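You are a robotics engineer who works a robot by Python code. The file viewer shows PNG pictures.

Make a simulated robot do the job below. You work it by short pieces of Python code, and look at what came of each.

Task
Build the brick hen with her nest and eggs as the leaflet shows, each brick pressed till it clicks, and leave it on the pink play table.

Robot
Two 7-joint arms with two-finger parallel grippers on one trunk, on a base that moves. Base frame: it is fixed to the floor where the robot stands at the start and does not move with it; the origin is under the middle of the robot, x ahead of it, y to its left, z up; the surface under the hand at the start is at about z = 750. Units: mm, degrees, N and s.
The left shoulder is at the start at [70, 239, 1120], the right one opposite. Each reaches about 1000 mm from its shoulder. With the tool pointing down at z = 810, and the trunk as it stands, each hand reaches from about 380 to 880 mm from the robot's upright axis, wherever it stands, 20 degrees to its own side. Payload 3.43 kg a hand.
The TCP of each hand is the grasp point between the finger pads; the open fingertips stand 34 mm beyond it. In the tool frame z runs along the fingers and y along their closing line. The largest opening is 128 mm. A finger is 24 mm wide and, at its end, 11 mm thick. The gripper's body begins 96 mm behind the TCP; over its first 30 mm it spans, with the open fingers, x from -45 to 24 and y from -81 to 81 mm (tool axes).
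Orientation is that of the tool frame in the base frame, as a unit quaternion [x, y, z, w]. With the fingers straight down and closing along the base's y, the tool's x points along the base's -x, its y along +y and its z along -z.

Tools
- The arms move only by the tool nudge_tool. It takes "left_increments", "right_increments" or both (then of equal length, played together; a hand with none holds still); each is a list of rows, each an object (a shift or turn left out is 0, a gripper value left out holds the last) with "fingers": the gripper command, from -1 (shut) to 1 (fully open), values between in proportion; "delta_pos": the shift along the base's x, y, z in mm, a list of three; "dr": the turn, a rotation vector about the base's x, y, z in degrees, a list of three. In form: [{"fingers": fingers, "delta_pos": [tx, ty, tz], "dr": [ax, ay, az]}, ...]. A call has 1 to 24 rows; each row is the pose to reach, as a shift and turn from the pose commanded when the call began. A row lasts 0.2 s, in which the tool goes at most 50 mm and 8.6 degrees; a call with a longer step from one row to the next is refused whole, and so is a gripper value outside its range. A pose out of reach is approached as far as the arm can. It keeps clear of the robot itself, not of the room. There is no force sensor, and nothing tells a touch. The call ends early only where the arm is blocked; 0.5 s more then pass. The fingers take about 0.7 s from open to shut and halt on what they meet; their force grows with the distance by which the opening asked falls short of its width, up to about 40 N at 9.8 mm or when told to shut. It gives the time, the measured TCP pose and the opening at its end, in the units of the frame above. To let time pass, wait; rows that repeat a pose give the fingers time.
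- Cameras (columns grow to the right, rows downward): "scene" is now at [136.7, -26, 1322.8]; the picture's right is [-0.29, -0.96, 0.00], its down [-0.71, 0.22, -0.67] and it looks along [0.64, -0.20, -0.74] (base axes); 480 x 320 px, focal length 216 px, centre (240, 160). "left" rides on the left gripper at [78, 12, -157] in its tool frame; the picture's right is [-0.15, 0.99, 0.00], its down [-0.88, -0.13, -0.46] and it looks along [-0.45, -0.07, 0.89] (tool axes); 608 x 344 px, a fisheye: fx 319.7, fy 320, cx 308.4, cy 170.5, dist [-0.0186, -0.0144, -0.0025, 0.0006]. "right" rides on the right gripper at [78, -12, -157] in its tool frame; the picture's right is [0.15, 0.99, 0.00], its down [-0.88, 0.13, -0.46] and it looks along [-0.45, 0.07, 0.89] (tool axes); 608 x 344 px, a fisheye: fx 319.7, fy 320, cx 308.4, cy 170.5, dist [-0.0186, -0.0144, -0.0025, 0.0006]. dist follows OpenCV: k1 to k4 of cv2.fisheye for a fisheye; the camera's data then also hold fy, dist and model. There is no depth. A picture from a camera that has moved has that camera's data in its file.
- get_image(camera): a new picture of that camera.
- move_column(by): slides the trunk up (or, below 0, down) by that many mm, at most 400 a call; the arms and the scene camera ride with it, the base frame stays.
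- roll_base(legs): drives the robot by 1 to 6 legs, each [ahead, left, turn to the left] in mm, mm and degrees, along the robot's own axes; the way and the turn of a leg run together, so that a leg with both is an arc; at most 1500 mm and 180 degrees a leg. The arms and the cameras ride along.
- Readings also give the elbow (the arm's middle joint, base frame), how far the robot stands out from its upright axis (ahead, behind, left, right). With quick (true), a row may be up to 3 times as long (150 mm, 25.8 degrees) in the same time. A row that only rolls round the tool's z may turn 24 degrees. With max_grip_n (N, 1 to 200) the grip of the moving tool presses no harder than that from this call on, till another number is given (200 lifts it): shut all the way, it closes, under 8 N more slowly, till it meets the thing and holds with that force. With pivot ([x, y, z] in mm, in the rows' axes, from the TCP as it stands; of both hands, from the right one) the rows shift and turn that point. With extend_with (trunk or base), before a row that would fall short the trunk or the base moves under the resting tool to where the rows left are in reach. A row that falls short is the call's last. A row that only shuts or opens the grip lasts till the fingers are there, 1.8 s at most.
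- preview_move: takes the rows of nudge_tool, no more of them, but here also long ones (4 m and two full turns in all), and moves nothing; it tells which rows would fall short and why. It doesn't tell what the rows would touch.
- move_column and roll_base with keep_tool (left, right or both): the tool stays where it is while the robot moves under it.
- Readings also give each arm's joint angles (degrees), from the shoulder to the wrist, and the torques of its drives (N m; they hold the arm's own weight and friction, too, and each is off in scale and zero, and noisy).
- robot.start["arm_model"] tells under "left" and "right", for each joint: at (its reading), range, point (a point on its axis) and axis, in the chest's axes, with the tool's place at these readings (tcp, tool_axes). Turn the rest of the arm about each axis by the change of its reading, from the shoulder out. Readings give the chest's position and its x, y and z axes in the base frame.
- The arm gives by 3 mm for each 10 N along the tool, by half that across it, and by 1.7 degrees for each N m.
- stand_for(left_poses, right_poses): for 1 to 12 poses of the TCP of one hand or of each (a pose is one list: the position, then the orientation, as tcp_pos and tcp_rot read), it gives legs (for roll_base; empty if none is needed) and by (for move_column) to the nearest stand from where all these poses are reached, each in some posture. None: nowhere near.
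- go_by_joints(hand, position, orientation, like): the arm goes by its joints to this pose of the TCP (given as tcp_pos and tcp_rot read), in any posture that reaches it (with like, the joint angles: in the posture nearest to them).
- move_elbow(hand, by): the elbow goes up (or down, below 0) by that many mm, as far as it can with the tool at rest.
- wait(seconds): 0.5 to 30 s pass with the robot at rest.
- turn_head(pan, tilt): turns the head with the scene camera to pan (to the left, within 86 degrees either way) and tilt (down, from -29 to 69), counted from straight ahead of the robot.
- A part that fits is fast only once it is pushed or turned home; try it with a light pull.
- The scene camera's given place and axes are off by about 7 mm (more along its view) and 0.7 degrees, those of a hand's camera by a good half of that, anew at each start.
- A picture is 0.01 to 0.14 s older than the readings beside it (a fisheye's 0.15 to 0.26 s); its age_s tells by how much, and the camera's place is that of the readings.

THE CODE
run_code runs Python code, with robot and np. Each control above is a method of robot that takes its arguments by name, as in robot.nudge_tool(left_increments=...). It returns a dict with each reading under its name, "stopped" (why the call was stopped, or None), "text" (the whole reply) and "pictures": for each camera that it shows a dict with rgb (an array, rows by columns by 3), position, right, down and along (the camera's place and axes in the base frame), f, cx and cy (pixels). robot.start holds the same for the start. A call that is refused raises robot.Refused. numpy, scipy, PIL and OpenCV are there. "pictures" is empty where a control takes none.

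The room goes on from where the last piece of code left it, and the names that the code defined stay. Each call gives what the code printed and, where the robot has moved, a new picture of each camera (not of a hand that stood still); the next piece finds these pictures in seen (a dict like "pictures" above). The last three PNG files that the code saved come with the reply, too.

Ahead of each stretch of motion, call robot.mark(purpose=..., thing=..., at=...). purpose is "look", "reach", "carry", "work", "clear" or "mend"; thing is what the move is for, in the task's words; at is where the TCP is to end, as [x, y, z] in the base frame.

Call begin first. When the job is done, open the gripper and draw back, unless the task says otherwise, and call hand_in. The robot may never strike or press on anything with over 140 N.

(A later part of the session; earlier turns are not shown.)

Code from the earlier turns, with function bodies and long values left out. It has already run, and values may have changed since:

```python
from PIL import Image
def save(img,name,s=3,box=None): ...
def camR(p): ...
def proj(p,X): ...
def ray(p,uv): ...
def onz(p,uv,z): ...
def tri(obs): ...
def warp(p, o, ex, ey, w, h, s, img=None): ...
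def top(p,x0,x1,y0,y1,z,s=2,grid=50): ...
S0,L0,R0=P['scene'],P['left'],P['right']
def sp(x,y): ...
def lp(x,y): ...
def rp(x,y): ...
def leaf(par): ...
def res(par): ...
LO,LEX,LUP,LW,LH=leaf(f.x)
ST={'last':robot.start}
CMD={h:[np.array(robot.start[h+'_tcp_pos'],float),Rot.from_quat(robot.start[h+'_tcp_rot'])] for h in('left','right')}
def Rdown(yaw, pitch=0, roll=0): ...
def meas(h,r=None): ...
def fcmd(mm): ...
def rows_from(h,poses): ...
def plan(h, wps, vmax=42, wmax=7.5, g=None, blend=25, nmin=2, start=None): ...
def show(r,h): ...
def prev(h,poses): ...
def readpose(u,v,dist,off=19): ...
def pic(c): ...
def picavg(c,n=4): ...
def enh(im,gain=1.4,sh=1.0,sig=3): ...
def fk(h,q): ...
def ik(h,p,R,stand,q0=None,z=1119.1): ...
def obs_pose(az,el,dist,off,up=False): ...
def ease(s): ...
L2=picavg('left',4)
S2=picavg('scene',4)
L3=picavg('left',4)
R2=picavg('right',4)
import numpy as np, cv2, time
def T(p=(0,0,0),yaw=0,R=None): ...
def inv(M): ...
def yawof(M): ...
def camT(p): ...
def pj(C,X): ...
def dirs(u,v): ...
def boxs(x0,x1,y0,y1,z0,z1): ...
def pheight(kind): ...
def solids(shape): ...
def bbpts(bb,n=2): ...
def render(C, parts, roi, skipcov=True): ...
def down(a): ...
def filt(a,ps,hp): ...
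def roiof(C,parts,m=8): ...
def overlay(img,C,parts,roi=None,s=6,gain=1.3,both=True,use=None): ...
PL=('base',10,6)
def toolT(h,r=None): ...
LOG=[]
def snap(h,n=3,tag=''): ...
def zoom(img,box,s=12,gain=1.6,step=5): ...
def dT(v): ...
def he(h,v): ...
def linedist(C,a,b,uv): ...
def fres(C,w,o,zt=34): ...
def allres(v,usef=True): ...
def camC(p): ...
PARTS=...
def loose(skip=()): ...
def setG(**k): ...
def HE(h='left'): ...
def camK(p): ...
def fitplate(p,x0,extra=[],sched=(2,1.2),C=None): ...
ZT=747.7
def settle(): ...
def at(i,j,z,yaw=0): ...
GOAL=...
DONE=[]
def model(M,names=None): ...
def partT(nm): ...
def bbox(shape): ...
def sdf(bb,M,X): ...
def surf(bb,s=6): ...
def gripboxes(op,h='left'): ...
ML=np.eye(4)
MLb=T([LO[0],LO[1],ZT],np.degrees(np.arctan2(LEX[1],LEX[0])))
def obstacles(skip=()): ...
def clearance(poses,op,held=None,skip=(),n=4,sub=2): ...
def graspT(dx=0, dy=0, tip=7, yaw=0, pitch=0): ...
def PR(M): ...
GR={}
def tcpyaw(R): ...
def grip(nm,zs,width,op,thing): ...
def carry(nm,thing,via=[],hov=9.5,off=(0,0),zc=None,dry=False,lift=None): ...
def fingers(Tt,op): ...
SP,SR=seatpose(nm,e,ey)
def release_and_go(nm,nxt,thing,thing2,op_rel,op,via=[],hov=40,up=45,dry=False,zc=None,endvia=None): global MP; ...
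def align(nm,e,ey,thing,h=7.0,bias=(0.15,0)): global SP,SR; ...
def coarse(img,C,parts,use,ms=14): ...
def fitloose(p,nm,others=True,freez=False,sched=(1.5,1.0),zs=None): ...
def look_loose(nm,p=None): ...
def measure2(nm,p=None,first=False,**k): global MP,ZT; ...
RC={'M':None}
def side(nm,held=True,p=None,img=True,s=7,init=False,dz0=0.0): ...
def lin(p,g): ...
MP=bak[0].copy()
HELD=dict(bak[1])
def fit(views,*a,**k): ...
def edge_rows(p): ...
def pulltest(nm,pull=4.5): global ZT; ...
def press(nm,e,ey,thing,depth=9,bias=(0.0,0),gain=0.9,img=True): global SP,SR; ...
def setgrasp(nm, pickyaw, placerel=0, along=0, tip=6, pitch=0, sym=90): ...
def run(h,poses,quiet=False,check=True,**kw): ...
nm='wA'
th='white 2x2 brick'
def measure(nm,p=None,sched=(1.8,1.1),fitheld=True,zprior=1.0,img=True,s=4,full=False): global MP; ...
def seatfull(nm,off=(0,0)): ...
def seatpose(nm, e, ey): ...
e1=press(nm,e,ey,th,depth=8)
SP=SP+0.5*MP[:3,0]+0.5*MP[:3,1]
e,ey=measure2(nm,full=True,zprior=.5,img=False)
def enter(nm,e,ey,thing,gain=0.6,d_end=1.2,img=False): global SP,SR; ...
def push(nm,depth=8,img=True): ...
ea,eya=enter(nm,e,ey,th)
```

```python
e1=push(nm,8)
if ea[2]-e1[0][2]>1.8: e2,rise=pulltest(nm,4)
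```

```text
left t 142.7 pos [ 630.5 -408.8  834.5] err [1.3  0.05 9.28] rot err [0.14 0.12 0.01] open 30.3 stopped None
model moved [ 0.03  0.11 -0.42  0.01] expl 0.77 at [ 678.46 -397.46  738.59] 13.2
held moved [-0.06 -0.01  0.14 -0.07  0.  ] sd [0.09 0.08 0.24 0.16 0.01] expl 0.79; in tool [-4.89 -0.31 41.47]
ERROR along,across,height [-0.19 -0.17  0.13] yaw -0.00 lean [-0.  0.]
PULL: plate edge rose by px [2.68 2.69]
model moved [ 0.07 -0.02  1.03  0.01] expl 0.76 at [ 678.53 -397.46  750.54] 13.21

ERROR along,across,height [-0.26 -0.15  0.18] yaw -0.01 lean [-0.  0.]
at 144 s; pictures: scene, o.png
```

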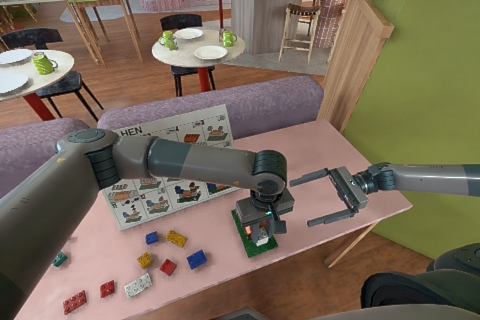

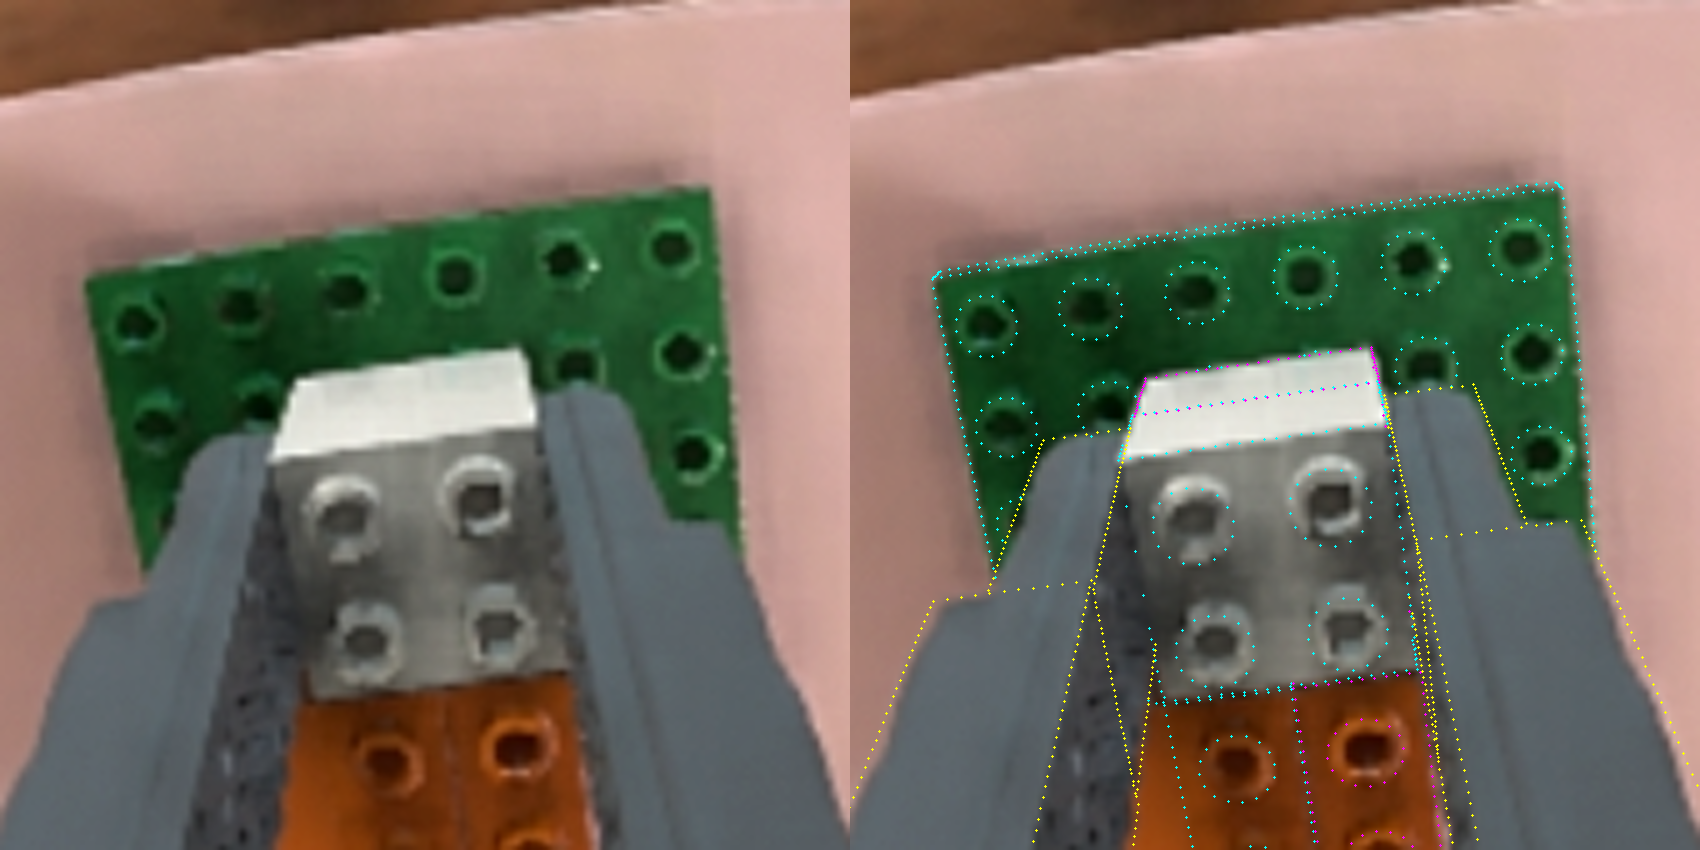

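```python
def armclear(pts):
    bb=np.array([-3,LW+3,-5,LH+8,-6,1.])
    return round(float(min((sdf(bb,ML,np.linspace(pts[3],pts[5],40))-50).min(),(sdf(bb,ML,np.linspace(pts[1],pts[3],40))-62).min())),0)
qn=np.array(ST['last']['left_joint angles'])
cases=[('wB',(966,73),(13,103)),('wC',(979,7),(13,103)),('egg2',(948,139),(13,60)),('egg3',(1003,-133),(60,105,-75+360)),('red22',(565,12),(17,107)),('wplate',(564,-67),(116,)),('red23',(545,85),(117,)),('rslope',(597,-145),(57,))]
for fw,up in((0,0),(100,200),(150,250),(170,200)):
    st=(260.6+fw*np.cos(np.radians(9.7)),-309+fw*np.sin(np.radians(9.7)),9.7);print('forward',fw,'up',up)
    for n,xy,yaws in cases:
        for yw in yaws:
            q,e,pts=ik('left',(*xy,788),Rdown(yw),st,q0=np.r_[qn[:6],-60 if yw<200 else 100],z=1202+up)
            print('  ',n,yw,q.round(0),round(e),'elbow',pts[3].round(0),'arm clear',armclear(pts),clearance([(np.array([*xy,788.]),Rdown(yw),0)],46,skip=(n,),n=1) if up==0 else '')
    for xyz,yw in(((615,-412,835),13),((615,-412,915),13),((725,-387,915),13),((735,-425,795),103)):
        q,e,pts=ik('left',xyz,Rdown(yw),st,q0=qn,z=1202+up);print('   build',xyz,q.round(0),round(e),pts[3].round(0))
    q,e,pts=ik('right',*meas('right'),st,q0=ST['last']['right_joint angles'],z=1202+up);print('   right',q.round(0),round(e))
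```

```text
forward 0 up 0
   wB 13 [  75.   25.  -90.   54.  -97.   77. -147.] 0 elbow [ 647.  153. 1102.] arm clear -4.0 [('leaflet', (8.8, 0))]
   wB 103 [ 75.  25. -90.  54. -97.  77. -57.] 0 elbow [ 647.  153. 1102.] arm clear -4.0 [('stand', (20.1, 0))]
   wC 13 [  75.   19.  -90.   52.  -98.   78. -142.] 0 elbow [ 667.  114. 1100.] arm clear -24.0 [('prop', (-1.6, 0))]
   wC 103 [ 75.  19. -90.  52. -98.  78. -52.] 0 elbow [ 667.  114. 1100.] arm clear -24.0 [('prop', (-15.1, 0))]
   egg2 13 [  75.   31.  -90.   54.  -96.   77. -152.] 0 elbow [ 623.  190. 1104.] arm clear 45.0 [('wB', (17.8, 0))]
   egg2 60 [  75.   31.  -90.   54.  -96.   77. -105.] 0 elbow [ 623.  190. 1104.] arm clear 45.0 [('leaflet', (17.8, 0))]
   egg3 60 [ 76.   3. -91.  41. -98.  78. -91.] 0 elbow [ 700.   -1. 1097.] arm clear -27.0 [('prop', (-31.3, 0))]
   egg3 105 [ 76.   3. -91.  41. -98.  78. -46.] 0 elbow [ 700.   -1. 1097.] arm clear -27.0 [('prop', (-38.5, 0))]
   egg3 285 [ 76.   3. -91.  41. -98.  78. 134.] 0 elbow [ 700.   -1. 1097.] arm clear -27.0 [('prop', (-38.7, 0))]
   red22 17 [  71.   58. -106.  140. -122.   78.  -87.] 0 elbow [ 461.  322. 1112.] arm clear 215.0 [('wplate', (7.3, 0))]
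   red22 107 [  71.   58. -106.  140. -122.   78.    3.] 0 elbow [ 461.  322. 1112.] arm clear 215.0 [('wplate', (30.3, 0))]
   wplate 116 [  72.   44. -108.  141. -123.   82.   28.] 0 elbow [ 546.  264. 1090.] arm clear 227.0 [('spare', (10.3, 0))]
   red23 117 [  70.   71. -105.  138. -121.   73.   -0.] 0 elbow [ 375.  355. 1136.] arm clear 235.0 [('red22', (44.0, 0))]
   rslope 57 [  73.   30. -107.  134. -118.   83.  -24.] 0 elbow [ 618.  187. 1082.] arm clear 190.0 [('wplate', (17.6, 0))]
   build (615, -412, 835) [  76.   -9. -100.  110. -106.   87.  -56.] 0 [ 704.  -87. 1097.]
   build (615, -412, 915) [ 82.  -9. -93. 113. -97.  91. -55.] 0 [ 714.  -89. 1147.]
   build (725, -387, 915) [ 83.  -4. -91. 100. -97.  90. -73.] 0 [ 715.  -49. 1152.]
   build (735, -425, 795) [  73.   -9.  -99.   88. -106.   83.   12.] 0 [ 699.  -92. 1080.]
   right [  34.   79.  -77.  101.   -9.   57. -129.] 0
forward 100 up 200
   wB 13 [  59.   27.  -96.   58. -105.   60. -140.] 0 elbow [ 696.  175. 1199.] arm clear 17.0 
   wB 103 [  59.   27.  -96.   58. -105.   60.  -50.] 0 elbow [ 696.  175. 1199.] arm clear 17.0 
   wC 13 [  60.   21.  -97.   57. -106.   61. -135.] 0 elbow [ 717.  136. 1194.] arm clear 9.0 
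   wC 103 [  60.   21.  -97.   57. -106.   61.  -45.] 0 elbow [ 717.  136. 1194.] arm clear 9.0 
   egg2 13 [  59.   33.  -94.   58. -103.   59. -146.] 0 elbow [ 671.  210. 1205.] arm clear 54.0 
   egg2 60 [  59.   33.  -94.   58. -103.   59.  -99.] 0 elbow [ 671.  210. 1205.] arm clear 54.0 
   egg3 60 [  60.    5.  -98.   47. -107.   63.  -82.] 0 elbow [ 751.   25. 1185.] arm clear 1.0 
   egg3 105 [  60.    5.  -98.   47. -107.   63.  -37.] 0 elbow [ 751.   25. 1185.] arm clear 1.0 
   egg3 285 [  60.    5.  -98.   47. -107.   63.  143.] 0 elbow [ 751.   25. 1185.] arm clear 1.0 
   red22 17 [  50.   50. -121.  124. -154.   64.  -74.] 0 elbow [ 546.  300. 1200.] arm clear 215.0 
   red22 107 [  50.   50. -121.  124. -154.   64.   16.] 0 elbow [ 546.  300. 1200.] arm clear 215.0 
   wplate 116 [  52.   37. -126.  125. -154.   70.   38.] 0 elbow [ 611.  236. 1166.] arm clear 223.0 
   red23 117 [  47.   62. -119.  123. -154.   56.   16.] 0 elbow [ 482.  340. 1236.] arm clear 235.0 
   rslope 57 [  54.   24. -125.  120. -147.   72.  -16.] 0 elbow [ 671.  159. 1152.] arm clear 182.0 
   build (615, -412, 835) [  56.  -13. -121.  100. -127.   77.  -50.] 0 [ 738. -111. 1163.]
   build (615, -412, 915) [  64.  -14. -116.  110. -120.   82.  -45.] 0 [ 765. -115. 1212.]
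   build (725, -387, 915) [  66.   -7. -109.  101. -116.   80.  -63.] 0 [ 778.  -61. 1225.]
   build (735, -425, 795) [  55.  -13. -114.   79. -122.   71.   18.] 0 [ 733. -111. 1157.]
   right [  18.   64.  -84.   78.   -3.   63. -155.] 0
forward 150 up 250
   wB 13 [  55.   29.  -98.   62. -109.   55. -135.] 0 elbow [ 722.  192. 1226.] arm clear 25.0 
   wB 103 [  55.   29.  -98.   62. -109.   55.  -45.] 0 elbow [ 722.  192. 1226.] arm clear 25.0 
   wC 13 [  56.   22.  -99.   61. -110.   57. -129.] 0 elbow [ 744.  152. 1219.] arm clear 18.0 
   wC 103 [  56.   22.  -99.   61. -110.   57.  -39.] 0 elbow [ 744.  152. 1219.] arm clear 18.0 
   egg2 13 [  54.   34.  -97.   62. -107.   53. -141.] 0 elbow [ 697.  226. 1233.] arm clear 58.0 
   egg2 60 [  54.   34.  -97.   62. -107.   53.  -94.] 0 elbow [ 697.  226. 1233.] arm clear 58.0 
   egg3 60 [  56.    7. -101.   52. -111.   59.  -75.] 0 elbow [ 780.   43. 1207.] arm clear 10.0 
   egg3 105 [  56.    7. -101.   52. -111.   59.  -30.] 0 elbow [ 780.   43. 1207.] arm clear 10.0 
   egg3 285 [  56.    7. -101.   52. -111.   59.  150.] 0 elbow [ 780.   43. 1207.] arm clear 10.0 
   red22 17 [  36.   50. -114.  119. -162.   63.  -75.] 0 elbow [ 544.  298. 1204.] arm clear 215.0 
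   red22 107 [  36.   50. -115.  119. -162.   63.   15.] 0 elbow [ 545.  298. 1204.] arm clear 215.0 
   wplate 116 [  46.   34. -131.  120. -162.   68.   44.] 0 elbow [ 647.  221. 1180.] arm clear 214.0 
   red23 117 [  29.   61. -106.  118. -162.   55.   15.] 0 elbow [ 480.  336. 1241.] arm clear 235.0 
   rslope 57 [  48.   21. -130.  115. -154.   70.  -11.] 0 elbow [ 700.  144. 1165.] arm clear 168.0 
   build (615, -412, 835) [  50.  -15. -126.   96. -132.   76.  -47.] 0 [ 754. -122. 1176.]
   build (615, -412, 915) [  58.  -17. -122.  107. -126.   81.  -41.] 0 [ 787. -130. 1224.]
   build (725, -387, 915) [  61.   -9. -115.  100. -122.   78.  -57.] 0 [ 808.  -71. 1240.]
   build (735, -425, 795) [  49.  -15. -119.   76. -127.   68.   21.] 0 [ 753. -119. 1175.]
   right [  13.   59.  -85.   70.   -1.   66. -162.] 0
forward 170 up 200
   wB 13 [  59.   34. -100.   76. -111.   59. -126.] 0 elbow [ 732.  233. 1208.] arm clear 29.0 
   wB 103 [  59.   34. -100.   76. -111.   59.  -36.] 0 elbow [ 732.  233. 1208.] arm clear 29.0 
   wC 13 [  60.   28. -101.   76. -112.   61. -121.] 0 elbow [ 759.  195. 1200.] arm clear 20.0 
   wC 103 [  60.   28. -101.   76. -112.   61.  -31.] 0 elbow [ 759.  195. 1200.] arm clear 20.0 
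   egg2 13 [  58.   41.  -99.   76. -109.   57. -133.] 0 elbow [ 702.  267. 1217.] arm clear 61.0 
   egg2 60 [  58.   41.  -99.   76. -109.   57.  -86.] 0 elbow [ 702.  267. 1217.] arm clear 61.0 
   egg3 60 [  60.   13. -102.   68. -113.   64.  -66.] 0 elbow [ 806.   90. 1185.] arm clear 12.0 
   egg3 105 [  60.   13. -102.   68. -113.   64.  -21.] 0 elbow [ 806.   90. 1185.] arm clear 12.0 
   egg3 285 [  60.   13. -102.   68. -113.   64.  159.] 0 elbow [ 806.   90. 1185.] arm clear 12.0 
   red22 17 [  10.   56.  -81.  129. -162.   75.  -92.] 0 elbow [ 451.  308. 1141.] arm clear 214.0 
   red22 107 [  10.   56.  -82.  129. -162.   75.   -2.] 0 elbow [ 451.  308. 1141.] arm clear 214.0 
   wplate 116 [  45.   36. -129.  129. -162.   76.   44.] 2 elbow [ 655.  239. 1135.] arm clear 202.0 
   red23 117 [  16.   66.  -90.  127. -162.   62.    9.] 0 elbow [ 447.  351. 1209.] arm clear 235.0 
   rslope 57 [  51.   20. -133.  125. -154.   77.   -4.] 0 elbow [ 738.  143. 1130.] arm clear 125.0 
   build (615, -412, 835) [  54.  -18. -126.  104. -129.   80.  -40.] 0 [ 790. -134. 1152.]
   build (615, -412, 915) [  62.  -20. -120.  113. -122.   84.  -35.] 0 [ 819. -147. 1203.]
   build (725, -387, 915) [  65.  -11. -113.  107. -119.   81.  -52.] 0 [ 841.  -76. 1217.]
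   build (735, -425, 795) [  53.  -15. -119.   86. -125.   73.   28.] 0 [ 793. -113. 1148.]
   right [  13.   67.  -87.   83.    0.   61. -164.] 0
at 144 s; pictures: none, as the robot has not moved
```

```python
ob=[(('box',0,LW,0,197,0,3),MLb),(('box',80,LW-80,60,190,0,200),MLb),(('box',0,LW,0,LH+5,-4,0),ML)]
Rn=snap('right',3)
Image.fromarray(overlay(L3['rgb'],camC(L3),ob,roi=[0,0,240,220],s=4,gain=1.0)).save('o.png')
Image.fromarray(overlay(R2['rgb'],camC(R2),ob,roi=[330,0,608,200],s=3,gain=1.3)).save('o2.png')
Image.fromarray(overlay(L2['rgb'],camC(L2),ob,roi=[0,40,200,180],s=5,gain=1.0)).save('o3.png')
```

```text
at 144 s; pictures: o.png, o2.png, o3.png
```

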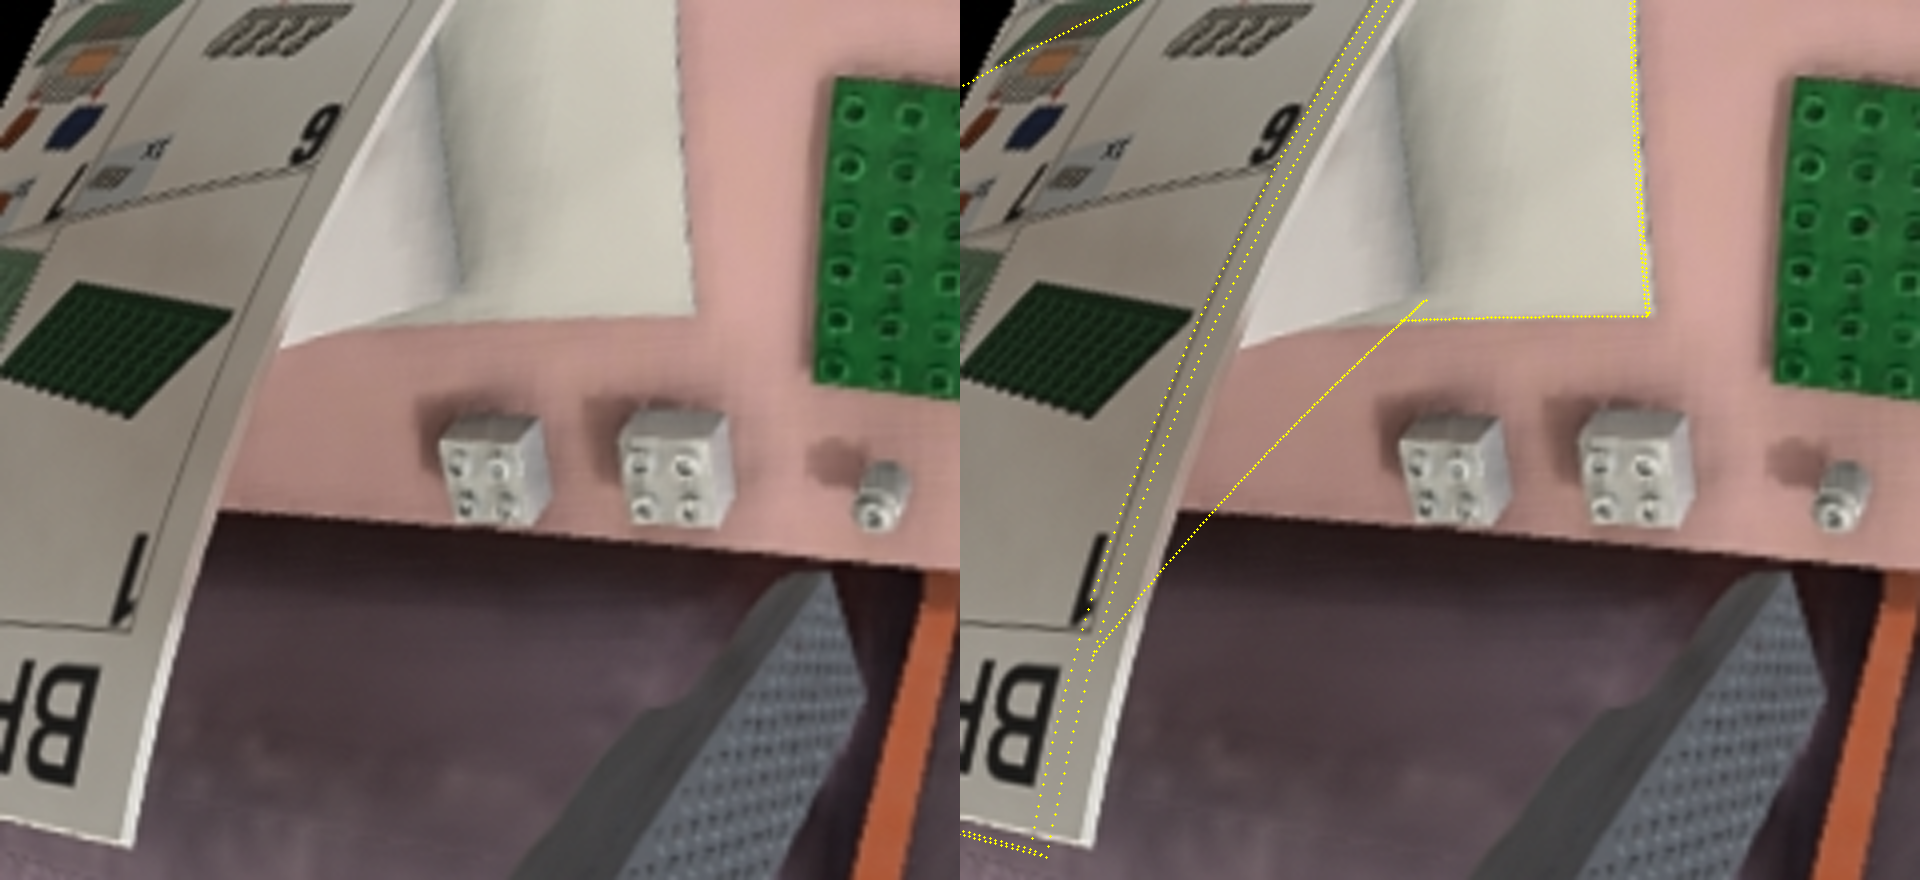

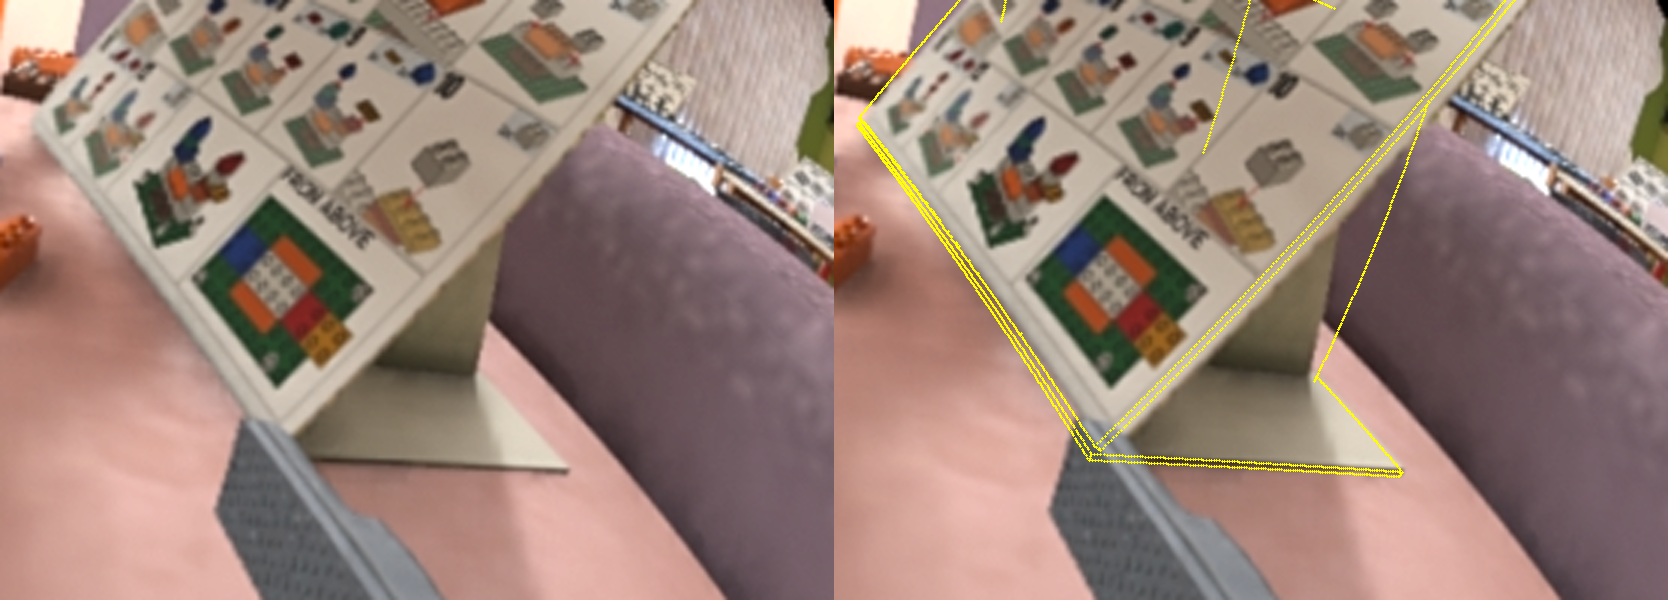

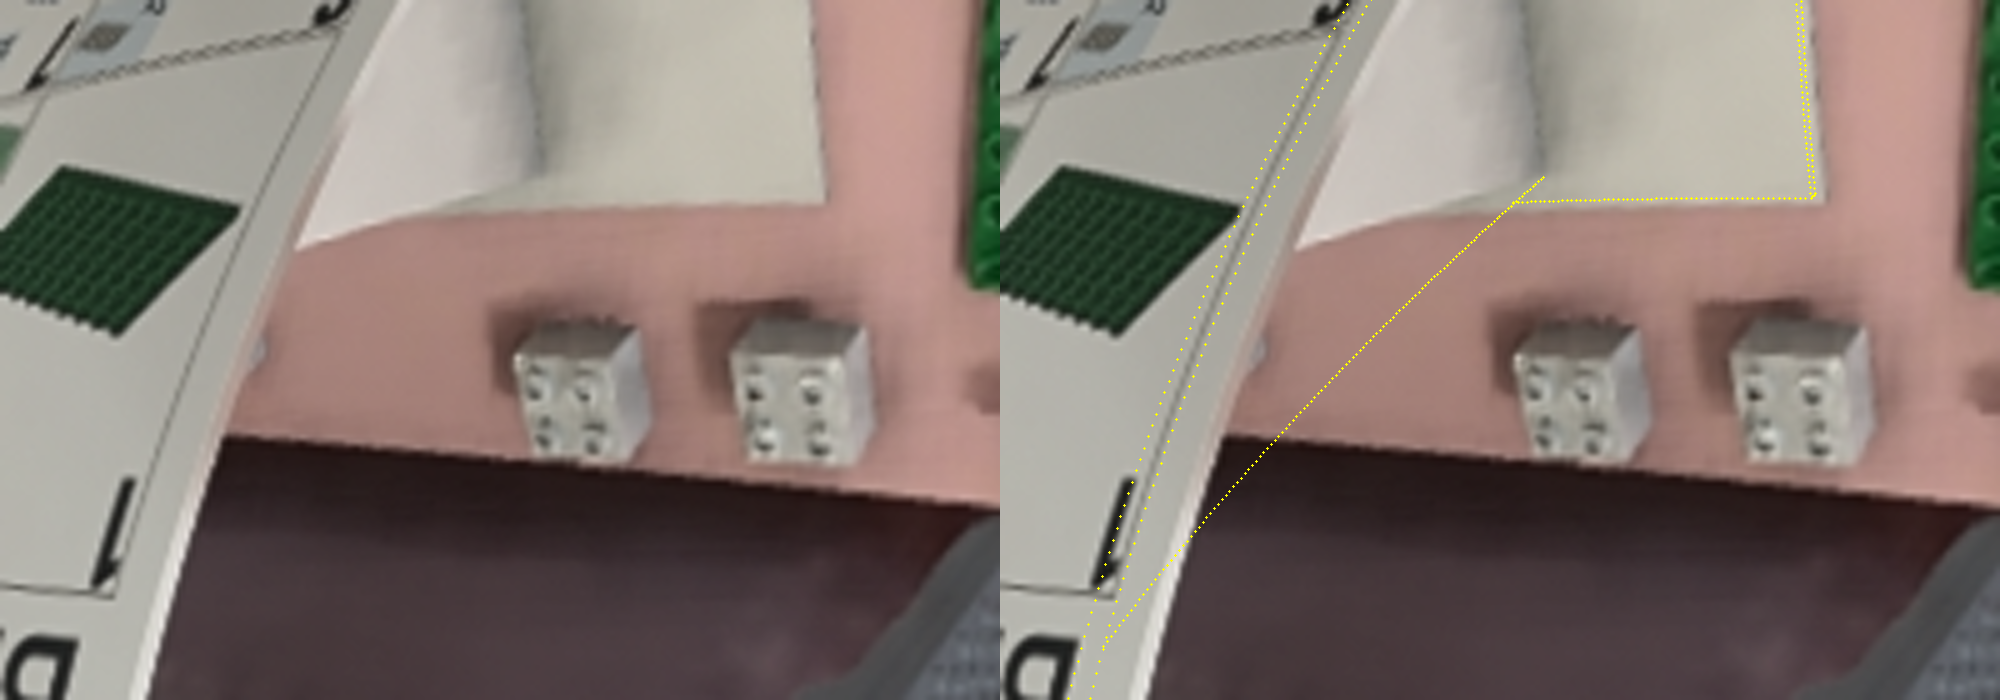

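```python
LB=np.array([-9,LW+6,-5,LH+8,-8,2.])
def obstacles(skip=()):
    ob=[('leaflet',LB,ML),('stand',np.array([-2,LW+2,0,199,0,5.]),MLb)]
    ob+=[('prop',np.array([80,LW-80,z*0.56+15,192-0.42*z,z,z+30.]),MLb) for z in(0,30,60,90,120,150)]
    ob+=[(n,bbox(PARTS[n][0]),partT(n)) for n in PARTS if n not in DONE and n not in skip]
    ob+=[('M'+n,bbox(PARTS[n][0]),MP@GOAL[n]) for n in DONE if n not in skip]+[('Mplate',bbox(PL),MP)]
    ob+=[('right',np.array(bb,float),toolT('right')) for bb in gripboxes(128,'right')]
    return ob
def armclear(pts):
    return round(float(min((sdf(LB,ML,np.linspace(pts[3],pts[5],40))-50).min(),(sdf(LB,ML,np.linspace(pts[1],pts[3],40))-62).min())),0)
def stand_now():
    r=ST['last'];return tuple(r['robot x, y, heading']),r['chest position'][2]
def armpath(poses,q0=None,st=None,z=None):
    s,zz=stand_now();st=st or s;z=z or zz;q=np.array(ST['last']['left_joint angles'] if q0 is None else q0);out=[]
    for p,R,_ in poses:
        q,e,pts=ik('left',p,R,st,q0=q,z=z);out.append((armclear(pts),round(e)))
    return out,q,pts
for n in('wB','wC'):
    for pit in(0,-10,-15,-20,-25):
        M=partT(n)@graspT(tip=8,yaw=90,pitch=pit);p,R=PR(M)
        o,q,pts=armpath([(p,R,0)]);print(n,pit,p,o,q.round(0),pts[3].round(0),clearance([(p,R,0)],46,skip=(n,),n=3))
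# the bench behind the table
def rayS(p,uv): return p,np.array(uv,float)
print('bench back, right top corner',tri([(S0,(312,35)),(S2,(322,82))]))
```

```text
wB 0 [966.    73.57 789.7 ] [(-7.0, 0)] [ 75.  25. -90.  54. -97.  77. -58.] [ 647.  154. 1104.] [('stand', (18.4, 0)), ('wC', (40.6, 0)), ('egg2', (50.5, 0))]
wB -10 [964.71  79.33 789.18] [(22.0, 0)] [ 73.  28. -84.  53. -91.  74. -64.] [ 630.  175. 1092.] [('stand', (18.9, 0)), ('wC', (40.8, 0)), ('egg2', (47.1, 0))]
wB -15 [964.09  82.16 788.54] [(38.0, 0)] [ 71.  30. -81.  52. -88.  73. -68.] [ 622.  182. 1085.] [('stand', (19.0, 0)), ('wC', (41.0, 0)), ('egg2', (44.7, 0))]
wB -20 [963.47  84.92 787.65] [(56.0, 0)] [ 70.  30. -79.  50. -85.  73. -73.] [ 615.  187. 1077.] [('stand', (19.0, 0)), ('wC', (41.3, 0)), ('egg2', (41.9, 0))]
wB -25 [962.88  87.59 786.51] [(73.0, 0)] [ 68.  31. -76.  48. -81.  73. -77.] [ 610.  190. 1069.] [('stand', (19.0, 0)), ('egg2', (38.7, 0)), ('wC', (41.7, 0))]
wC 0 [979.03   6.81 789.7 ] [(-23.0, 0)] [ 75.  19. -90.  52. -98.  78. -53.] [ 667.  114. 1101.] [('stand', (13.4, 0)), ('prop', (20.1, 0)), ('wB', (40.4, 0))]
wC -10 [977.72  12.56 789.18] [(-23.0, 0)] [ 73.  23. -85.  54. -93.  74. -58.] [ 649.  142. 1089.] [('stand', (13.9, 0)), ('prop', (20.1, 0)), ('wB', (37.0, 0))]
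wC -15 [977.07  15.38 788.54] [(-14.0, 0)] [ 71.  25. -82.  54. -90.  73. -61.] [ 641.  152. 1082.] [('stand', (13.9, 0)), ('prop', (20.1, 0)), ('wB', (34.6, 0))]
wC -20 [976.44  18.14 787.65] [(0.0, 0)] [ 70.  26. -79.  53. -87.  71. -65.] [ 632.  161. 1073.] [('stand', (13.9, 0)), ('prop', (20.1, 0)), ('wB', (31.9, 0))]
wC -25 [975.83  20.81 786.51] [(17.0, 0)] [ 68.  27. -76.  52. -84.  70. -69.] [ 625.  166. 1064.] [('stand', (13.9, 0)), ('prop', (20.1, 0)), ('wB', (29.0, 0))]
bench back, right top corner (array([1340.28, -840.18,  879.74]), [array([0.4, 0.3]), array([-0.5, -0.4])])
at 144 s; pictures: none, as the robot has not moved
```

```python
setgrasp('wB',103,along=1,tip=8,pitch=-15)
via=[((645,-100,880),Rdown(50)),((670,90,880),Rdown(80,-8)),((790,185,880),Rdown(100,-15)),((925,150,865),Rdown(102.5,-15))]
p,R=PR(partT('wB')@GR['wB'])
pl=release_and_go('wA','wB',th,th,46,48,via=via,dry=True,endvia=p+[-3,12,55])
print(armpath(pl)[0])
```

```text
wB pick yaw 102.5 place yaw 13.2 part yaw in model -90
24 rows; clear [('wB', (22.7, 21)), ('MslopeB', (27.7, 0)), ('MwA', (28.7, 0)), ('leaflet', (30.5, 18))] at grip [('stand', (18.1, 0)), ('wC', (42.1, 0)), ('egg2', (44.0, 0)), ('leaflet', (56.7, 0))]
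[(139.0, 0), (139.0, 0), (133.0, 0), (130.0, 0), (137.0, 0), (157.0, 0), (183.0, 0), (197.0, 0), (206.0, 0), (201.0, 0), (184.0, 0), (168.0, 0), (161.0, 0), (159.0, 0), (153.0, 0), (151.0, 0), (158.0, 0), (159.0, 0), (142.0, 0), (128.0, 0), (117.0, 0), (97.0, 0), (68.0, 0), (54.0, 0)]
at 144 s; pictures: none, as the robot has not moved
```

```python
release_and_go('wA','wB',th,th,46,48,via=via,endvia=p+[-3,12,55])
print(ST['last']['left_joint angles'],ST['last']['left_elbow'])
zs=look_loose('wB')
```

```text
24 rows; clear [('wB', (22.7, 21)), ('MslopeB', (27.7, 0)), ('MwA', (28.7, 0)), ('leaflet', (30.5, 18))] at grip [('stand', (18.1, 0)), ('wC', (42.1, 0)), ('egg2', (44.0, 0)), ('leaflet', (56.7, 0))]
left t 150.6 pos [967.3  85.3 831. ] err [3.43 2.17 2.46] rot err [0.1  0.19 0.05] open 48.3 stopped None
left t 151.1 pos [967.4  85.  830.8] err [3.53 1.87 2.26] rot err [0.03 0.11 0.06] open 48.3 stopped None
[76.1, 31.8, -85.2, 56.0, -84.6, 74.6, -65.5] [619.1, 192.8, 1117.9]
wB coarse [-9.87 -2.35] 0.77 fit [956.46  71.18 746.43  14.43] shift [-9.53 -2.39 -1.27  1.9 ] [0.05 0.08 0.5  0.23] 0.78
table here in command frame 746.8 (reading says 746.8 ) pose [956.47  71.14  14.43]
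at 151 s; pictures: scene, left, o.png
```

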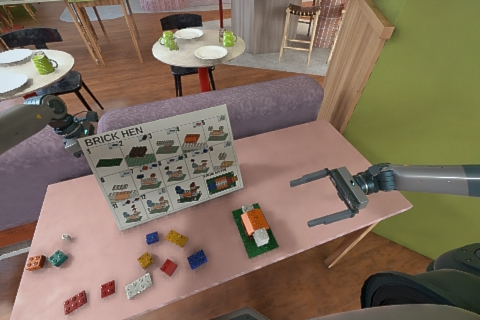

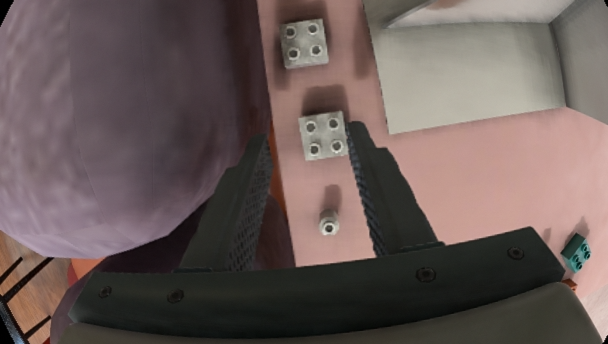

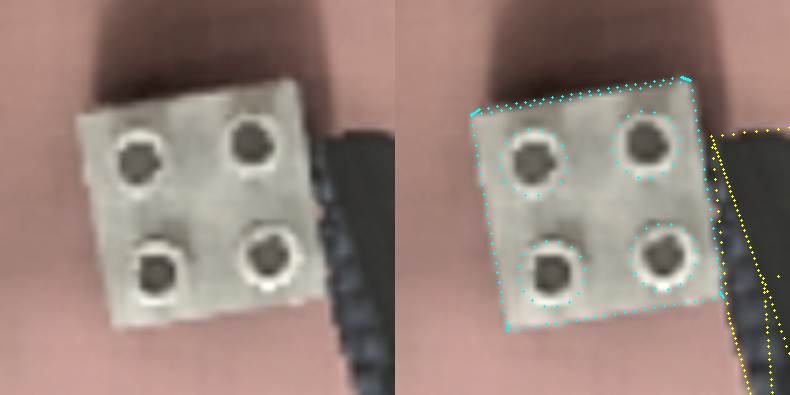

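```python
pp=LOG[-1]
for n in('wC','egg2'):
    x,V=fitloose(pp,n);PARTS[n][1:4]=[x[0]+1.5,x[1]+1,x[3]]
def grip(nm,zs,width,op,thing,hov=None):
    M=partT(nm);M[2,3]=zs;p,R=PR(M@GR[nm]);h=CMD['left'][0][2]-p[2]
    robot.mark(purpose='reach',thing=thing,at=[float(v) for v in p])
    ds=[h-8,h-20,8,2,0] if h>33 else [h-6,8,2,0]
    pl=[(p+[0,0,d],R,fcmd(op)) for d in ds]+[(p,R,fcmd(max(width-12,0)))]
    return run('left',pl)
nm='wB'
grip(nm,zs,32,48,th)
p0=CMD['left'][0]
via=[((925,150,865),Rdown(102.5,-15)),((790,188,880),Rdown(100,-15)),((670,90,880),Rdown(80,-15)),((645,-100,885),Rdown(48,-15))]
pl=carry(nm,th,via=via,hov=10,off=(7,0),zc=890,lift=p0+[0,14,55],dry=True)
print(armpath(pl)[0])
```

```text
wC coarse [-1.93 -2.38] 0.73 fit [976.83   4.74 746.84  13.23] shift [-2.2  -2.07 -0.86  0.35] [0.06 0.08 0.01 0.27] 0.72
egg2 coarse [-2.38  0.61] 0.83 fit [945.66 139.2  746.84  -0.  ] shift [-2.34  0.2  -0.86  0.  ] [0.07 0.08 0.01 0.01] 0.84
left t 153.2 pos [955.8  80.7 788.4] err [1.77 0.07 0.77] rot err [-0.03  0.32 -0.13] open 30.9 stopped None
26 rows; clear [('MslopeB', (7.3, 22)), ('MslopeA', (7.3, 22)), ('Mw28', (15.5, 22)), ('leaflet', (31.0, 2))]
[(47.0, 0), (73.0, 0), (102.0, 0), (120.0, 0), (133.0, 0), (150.0, 0), (163.0, 0), (161.0, 0), (159.0, 0), (162.0, 0), (159.0, 0), (150.0, 0), (147.0, 0), (154.0, 0), (163.0, 0), (165.0, 0), (161.0, 0), (155.0, 0), (147.0, 0), (137.0, 0), (129.0, 0), (134.0, 0), (136.0, 0), (128.0, 0), (125.0, 0), (123.0, 0)]
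at 153 s; pictures: scene, left
```

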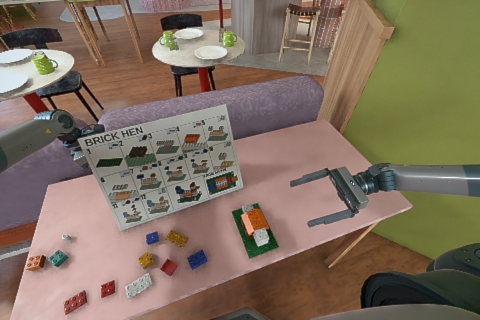

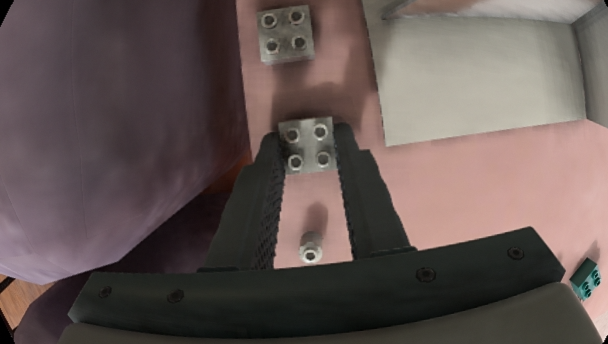

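```python
carry(nm,th,via=via,hov=10,off=(7,0),zc=890,lift=p0+[0,14,55])
e,ey=measure2(nm,first=True)
```

```text
26 rows; clear [('MslopeB', (7.3, 22)), ('MslopeA', (7.3, 22)), ('Mw28', (15.5, 22)), ('leaflet', (31.0, 2))]
left t 159.4 pos [ 742.4 -384.9  844.6] err [ 0.78 -2.25  1.26] rot err [0.22 0.18 0.08] open 30.6 stopped None
coarse model [ 0.29 -3.16] 0.85 held [0.59 0.06] 0.52
model moved [-0.06  0.5   0.25 -0.07] expl 0.82 at [ 678.65 -400.14  747.69] 13.14
held moved [-0.43 -0.07 -0.09 -0.38 -0.  ] sd [0.1  0.07 0.52 0.19 0.01] expl 0.65; in tool [-1.28 -0.15 42.03]
ERROR along,across,height [7.66 2.55 9.93] yaw -0.32 lean [-0.  0.]
at 160 s; pictures: scene, left, o.png
```

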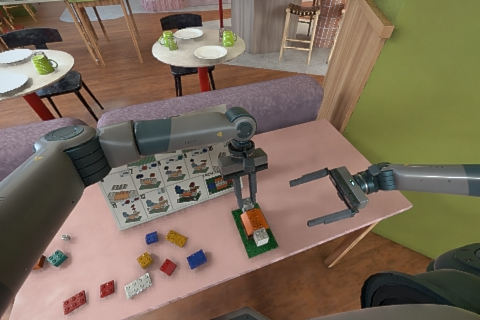

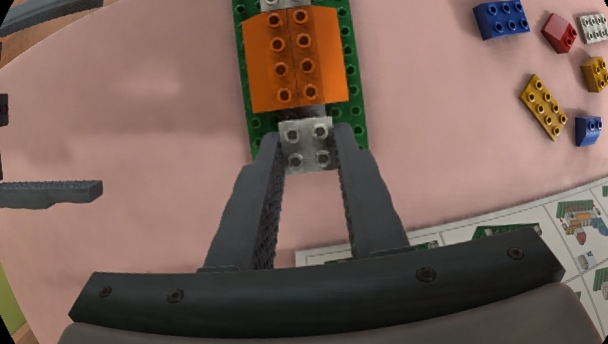

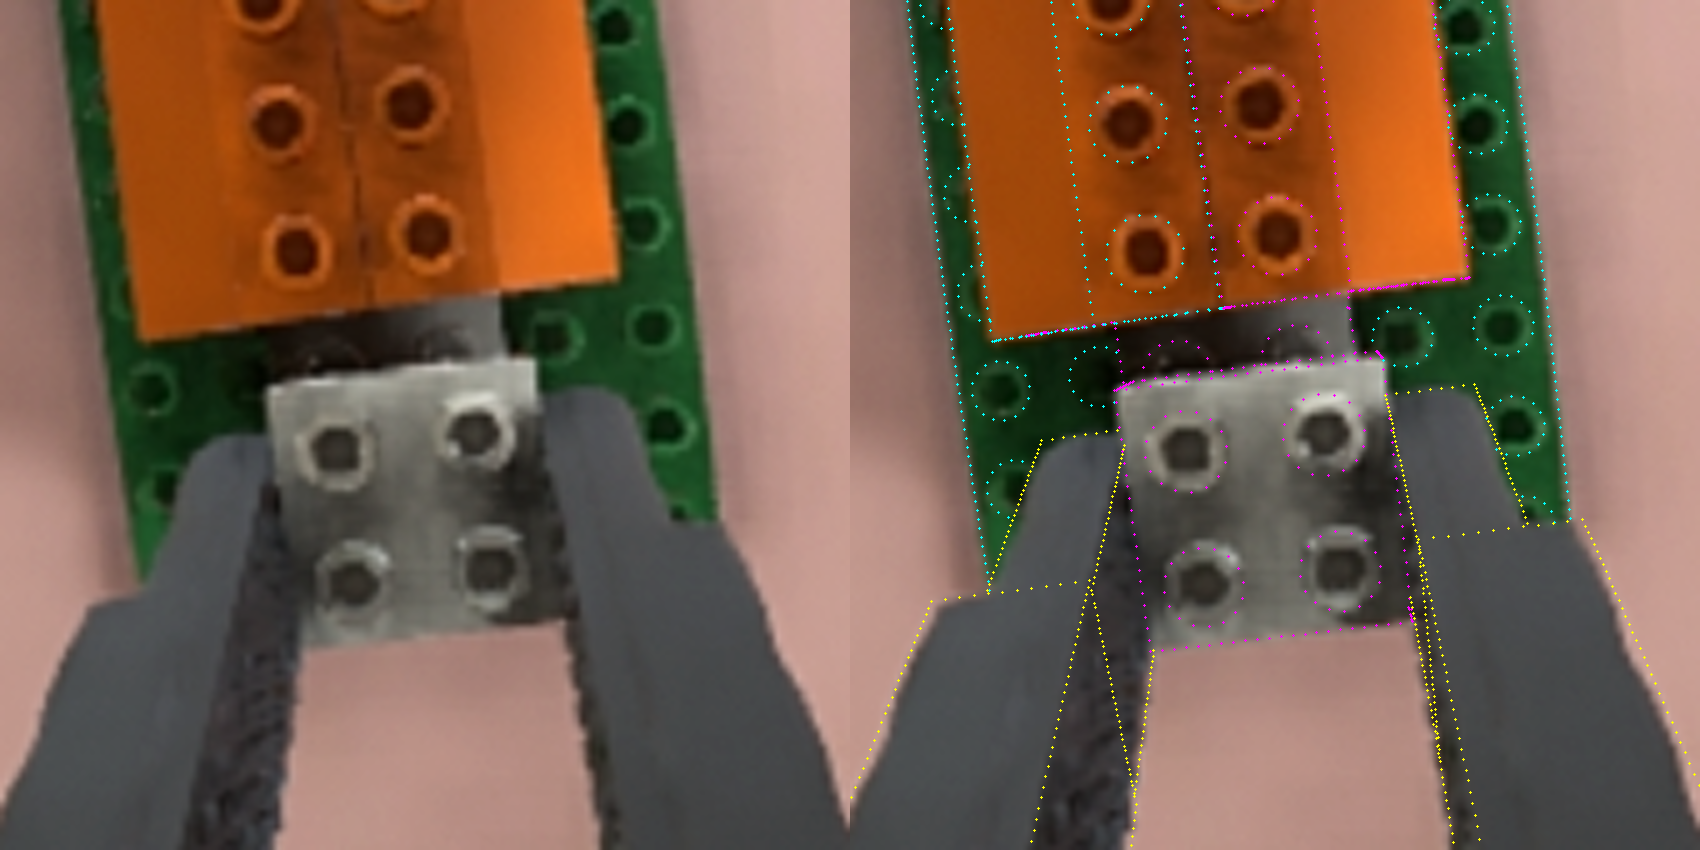

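```python
def align(nm,e,ey,thing,h=7.0,stay=(0,0),img=False,**k):
    global SP,SR
    SP,SR=seatpose(nm,e-np.array([stay[0],stay[1],0]),ey)
    robot.mark(purpose='carry',thing=thing,at=[float(v) for v in SP])
    p0=CMD['left'][0];p1=SP+[0,0,h];pm=p1+[0,0,min(max(p0[2]-p1[2],0),1.5)]
    run('left',[(p0+(pm-p0)*0.6,SR,None),(pm,SR,None),(p1,SR,None)],quiet=True);settle();show(ST['last'],'left')
    return measure2(nm,zprior=.4,sched=(1.3,),img=img,**k)
e,ey=align(nm,e,ey,th,stay=(0.5,0))
hs=HELD[nm].copy();measure2(nm,p=LOG[-1],full=True,img=False);HELD[nm]=hs
def sideview(nm,roi=None,s=8):
    Rr=snap('right',3);Mn=T([MP[0,3],MP[1,3],ZT],yawof(MP));Mh=Mn@inv(MP)@T(CMD['left'][0],R=CMD['left'][1])@HELD[nm]
    roi=roi or roiof(RC['C'],[(PARTS[nm][0],Mh)],30)
    Image.fromarray(overlay(Rr['rgb'],RC['C'],model(Mn,[n for n in DONE if n!=nm])+[(PARTS[nm][0],Mh)],s=s,roi=roi)).save('o2.png')
sideview(nm)
```

```text
left t 161.6 pos [ 739.1 -387.2  842.3] err [ 3.89 -0.49  1.89] rot err [ 0.22  0.18 -0.24] open 30.6 stopped None
model moved [-1.84 -0.04  0.23  0.32] expl 0.82 at [ 676.86 -400.6   746.65] 13.47
held moved [-0.1  -0.01  0.14 -0.14 -0.  ] sd [0.09 0.07 0.33 0.19 0.01] expl 0.67; in tool [-1.15 -0.16 41.92]
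ERROR along,across,height [ 2.24 -0.26  8.18] yaw -0.46 lean [-0.  0.]
model moved [-0.    0.    0.34  0.  ] expl 0.82 at [ 676.86 -400.6   746.75] 13.47
held moved [-0.08  0.01  0.71 -0.1   0.44] sd [0.09 0.07 0.5  0.18 0.87] expl 0.67; in tool [-0.74 -0.15 41.29]
ERROR along,across,height [ 2.02 -0.25  8.79] yaw -0.57 lean [0.44 0.  ]
at 162 s; pictures: scene, left, o2.png
```

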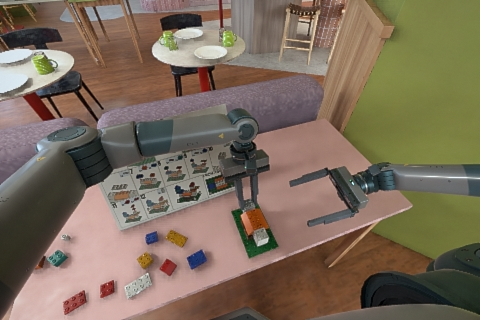

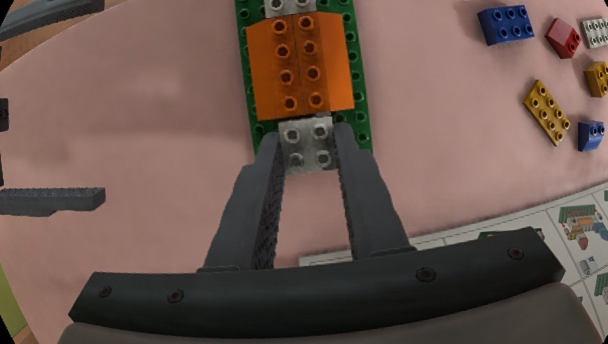

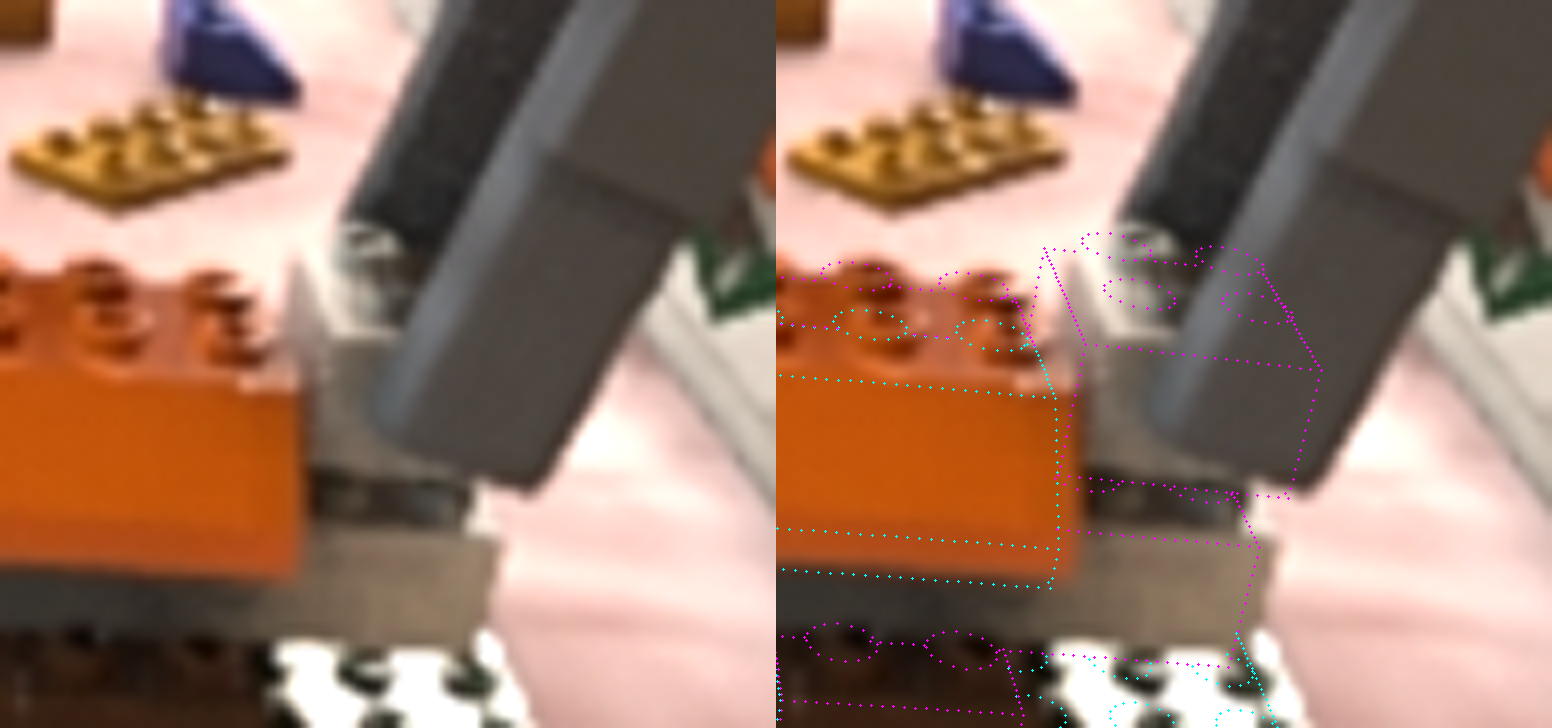

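```python
e,ey=align(nm,np.array([2.24,-0.26,8.18]),-0.46,th,h=5.3,stay=(0.15,0))
```

```text
left t 163.0 pos [ 733.4 -386.9  837.9] err [ 0.3  -0.03  0.26] rot err [ 0.27  0.31 -0.24] open 30.6 stopped None
model moved [ 0.69  0.13 -1.28 -0.07] expl 0.79 at [ 677.49 -400.31  746.76] 13.4
held moved [ 0.15 -0.02  0.19 -0.01 -0.  ] sd [0.08 0.08 0.32 0.19 0.01] expl 0.69; in tool [-1.24 -0.18 41.69]
ERROR along,across,height [-0.38 -0.09  5.48] yaw 0.06 lean [-0. -0.]
at 163 s; pictures: scene, left
```

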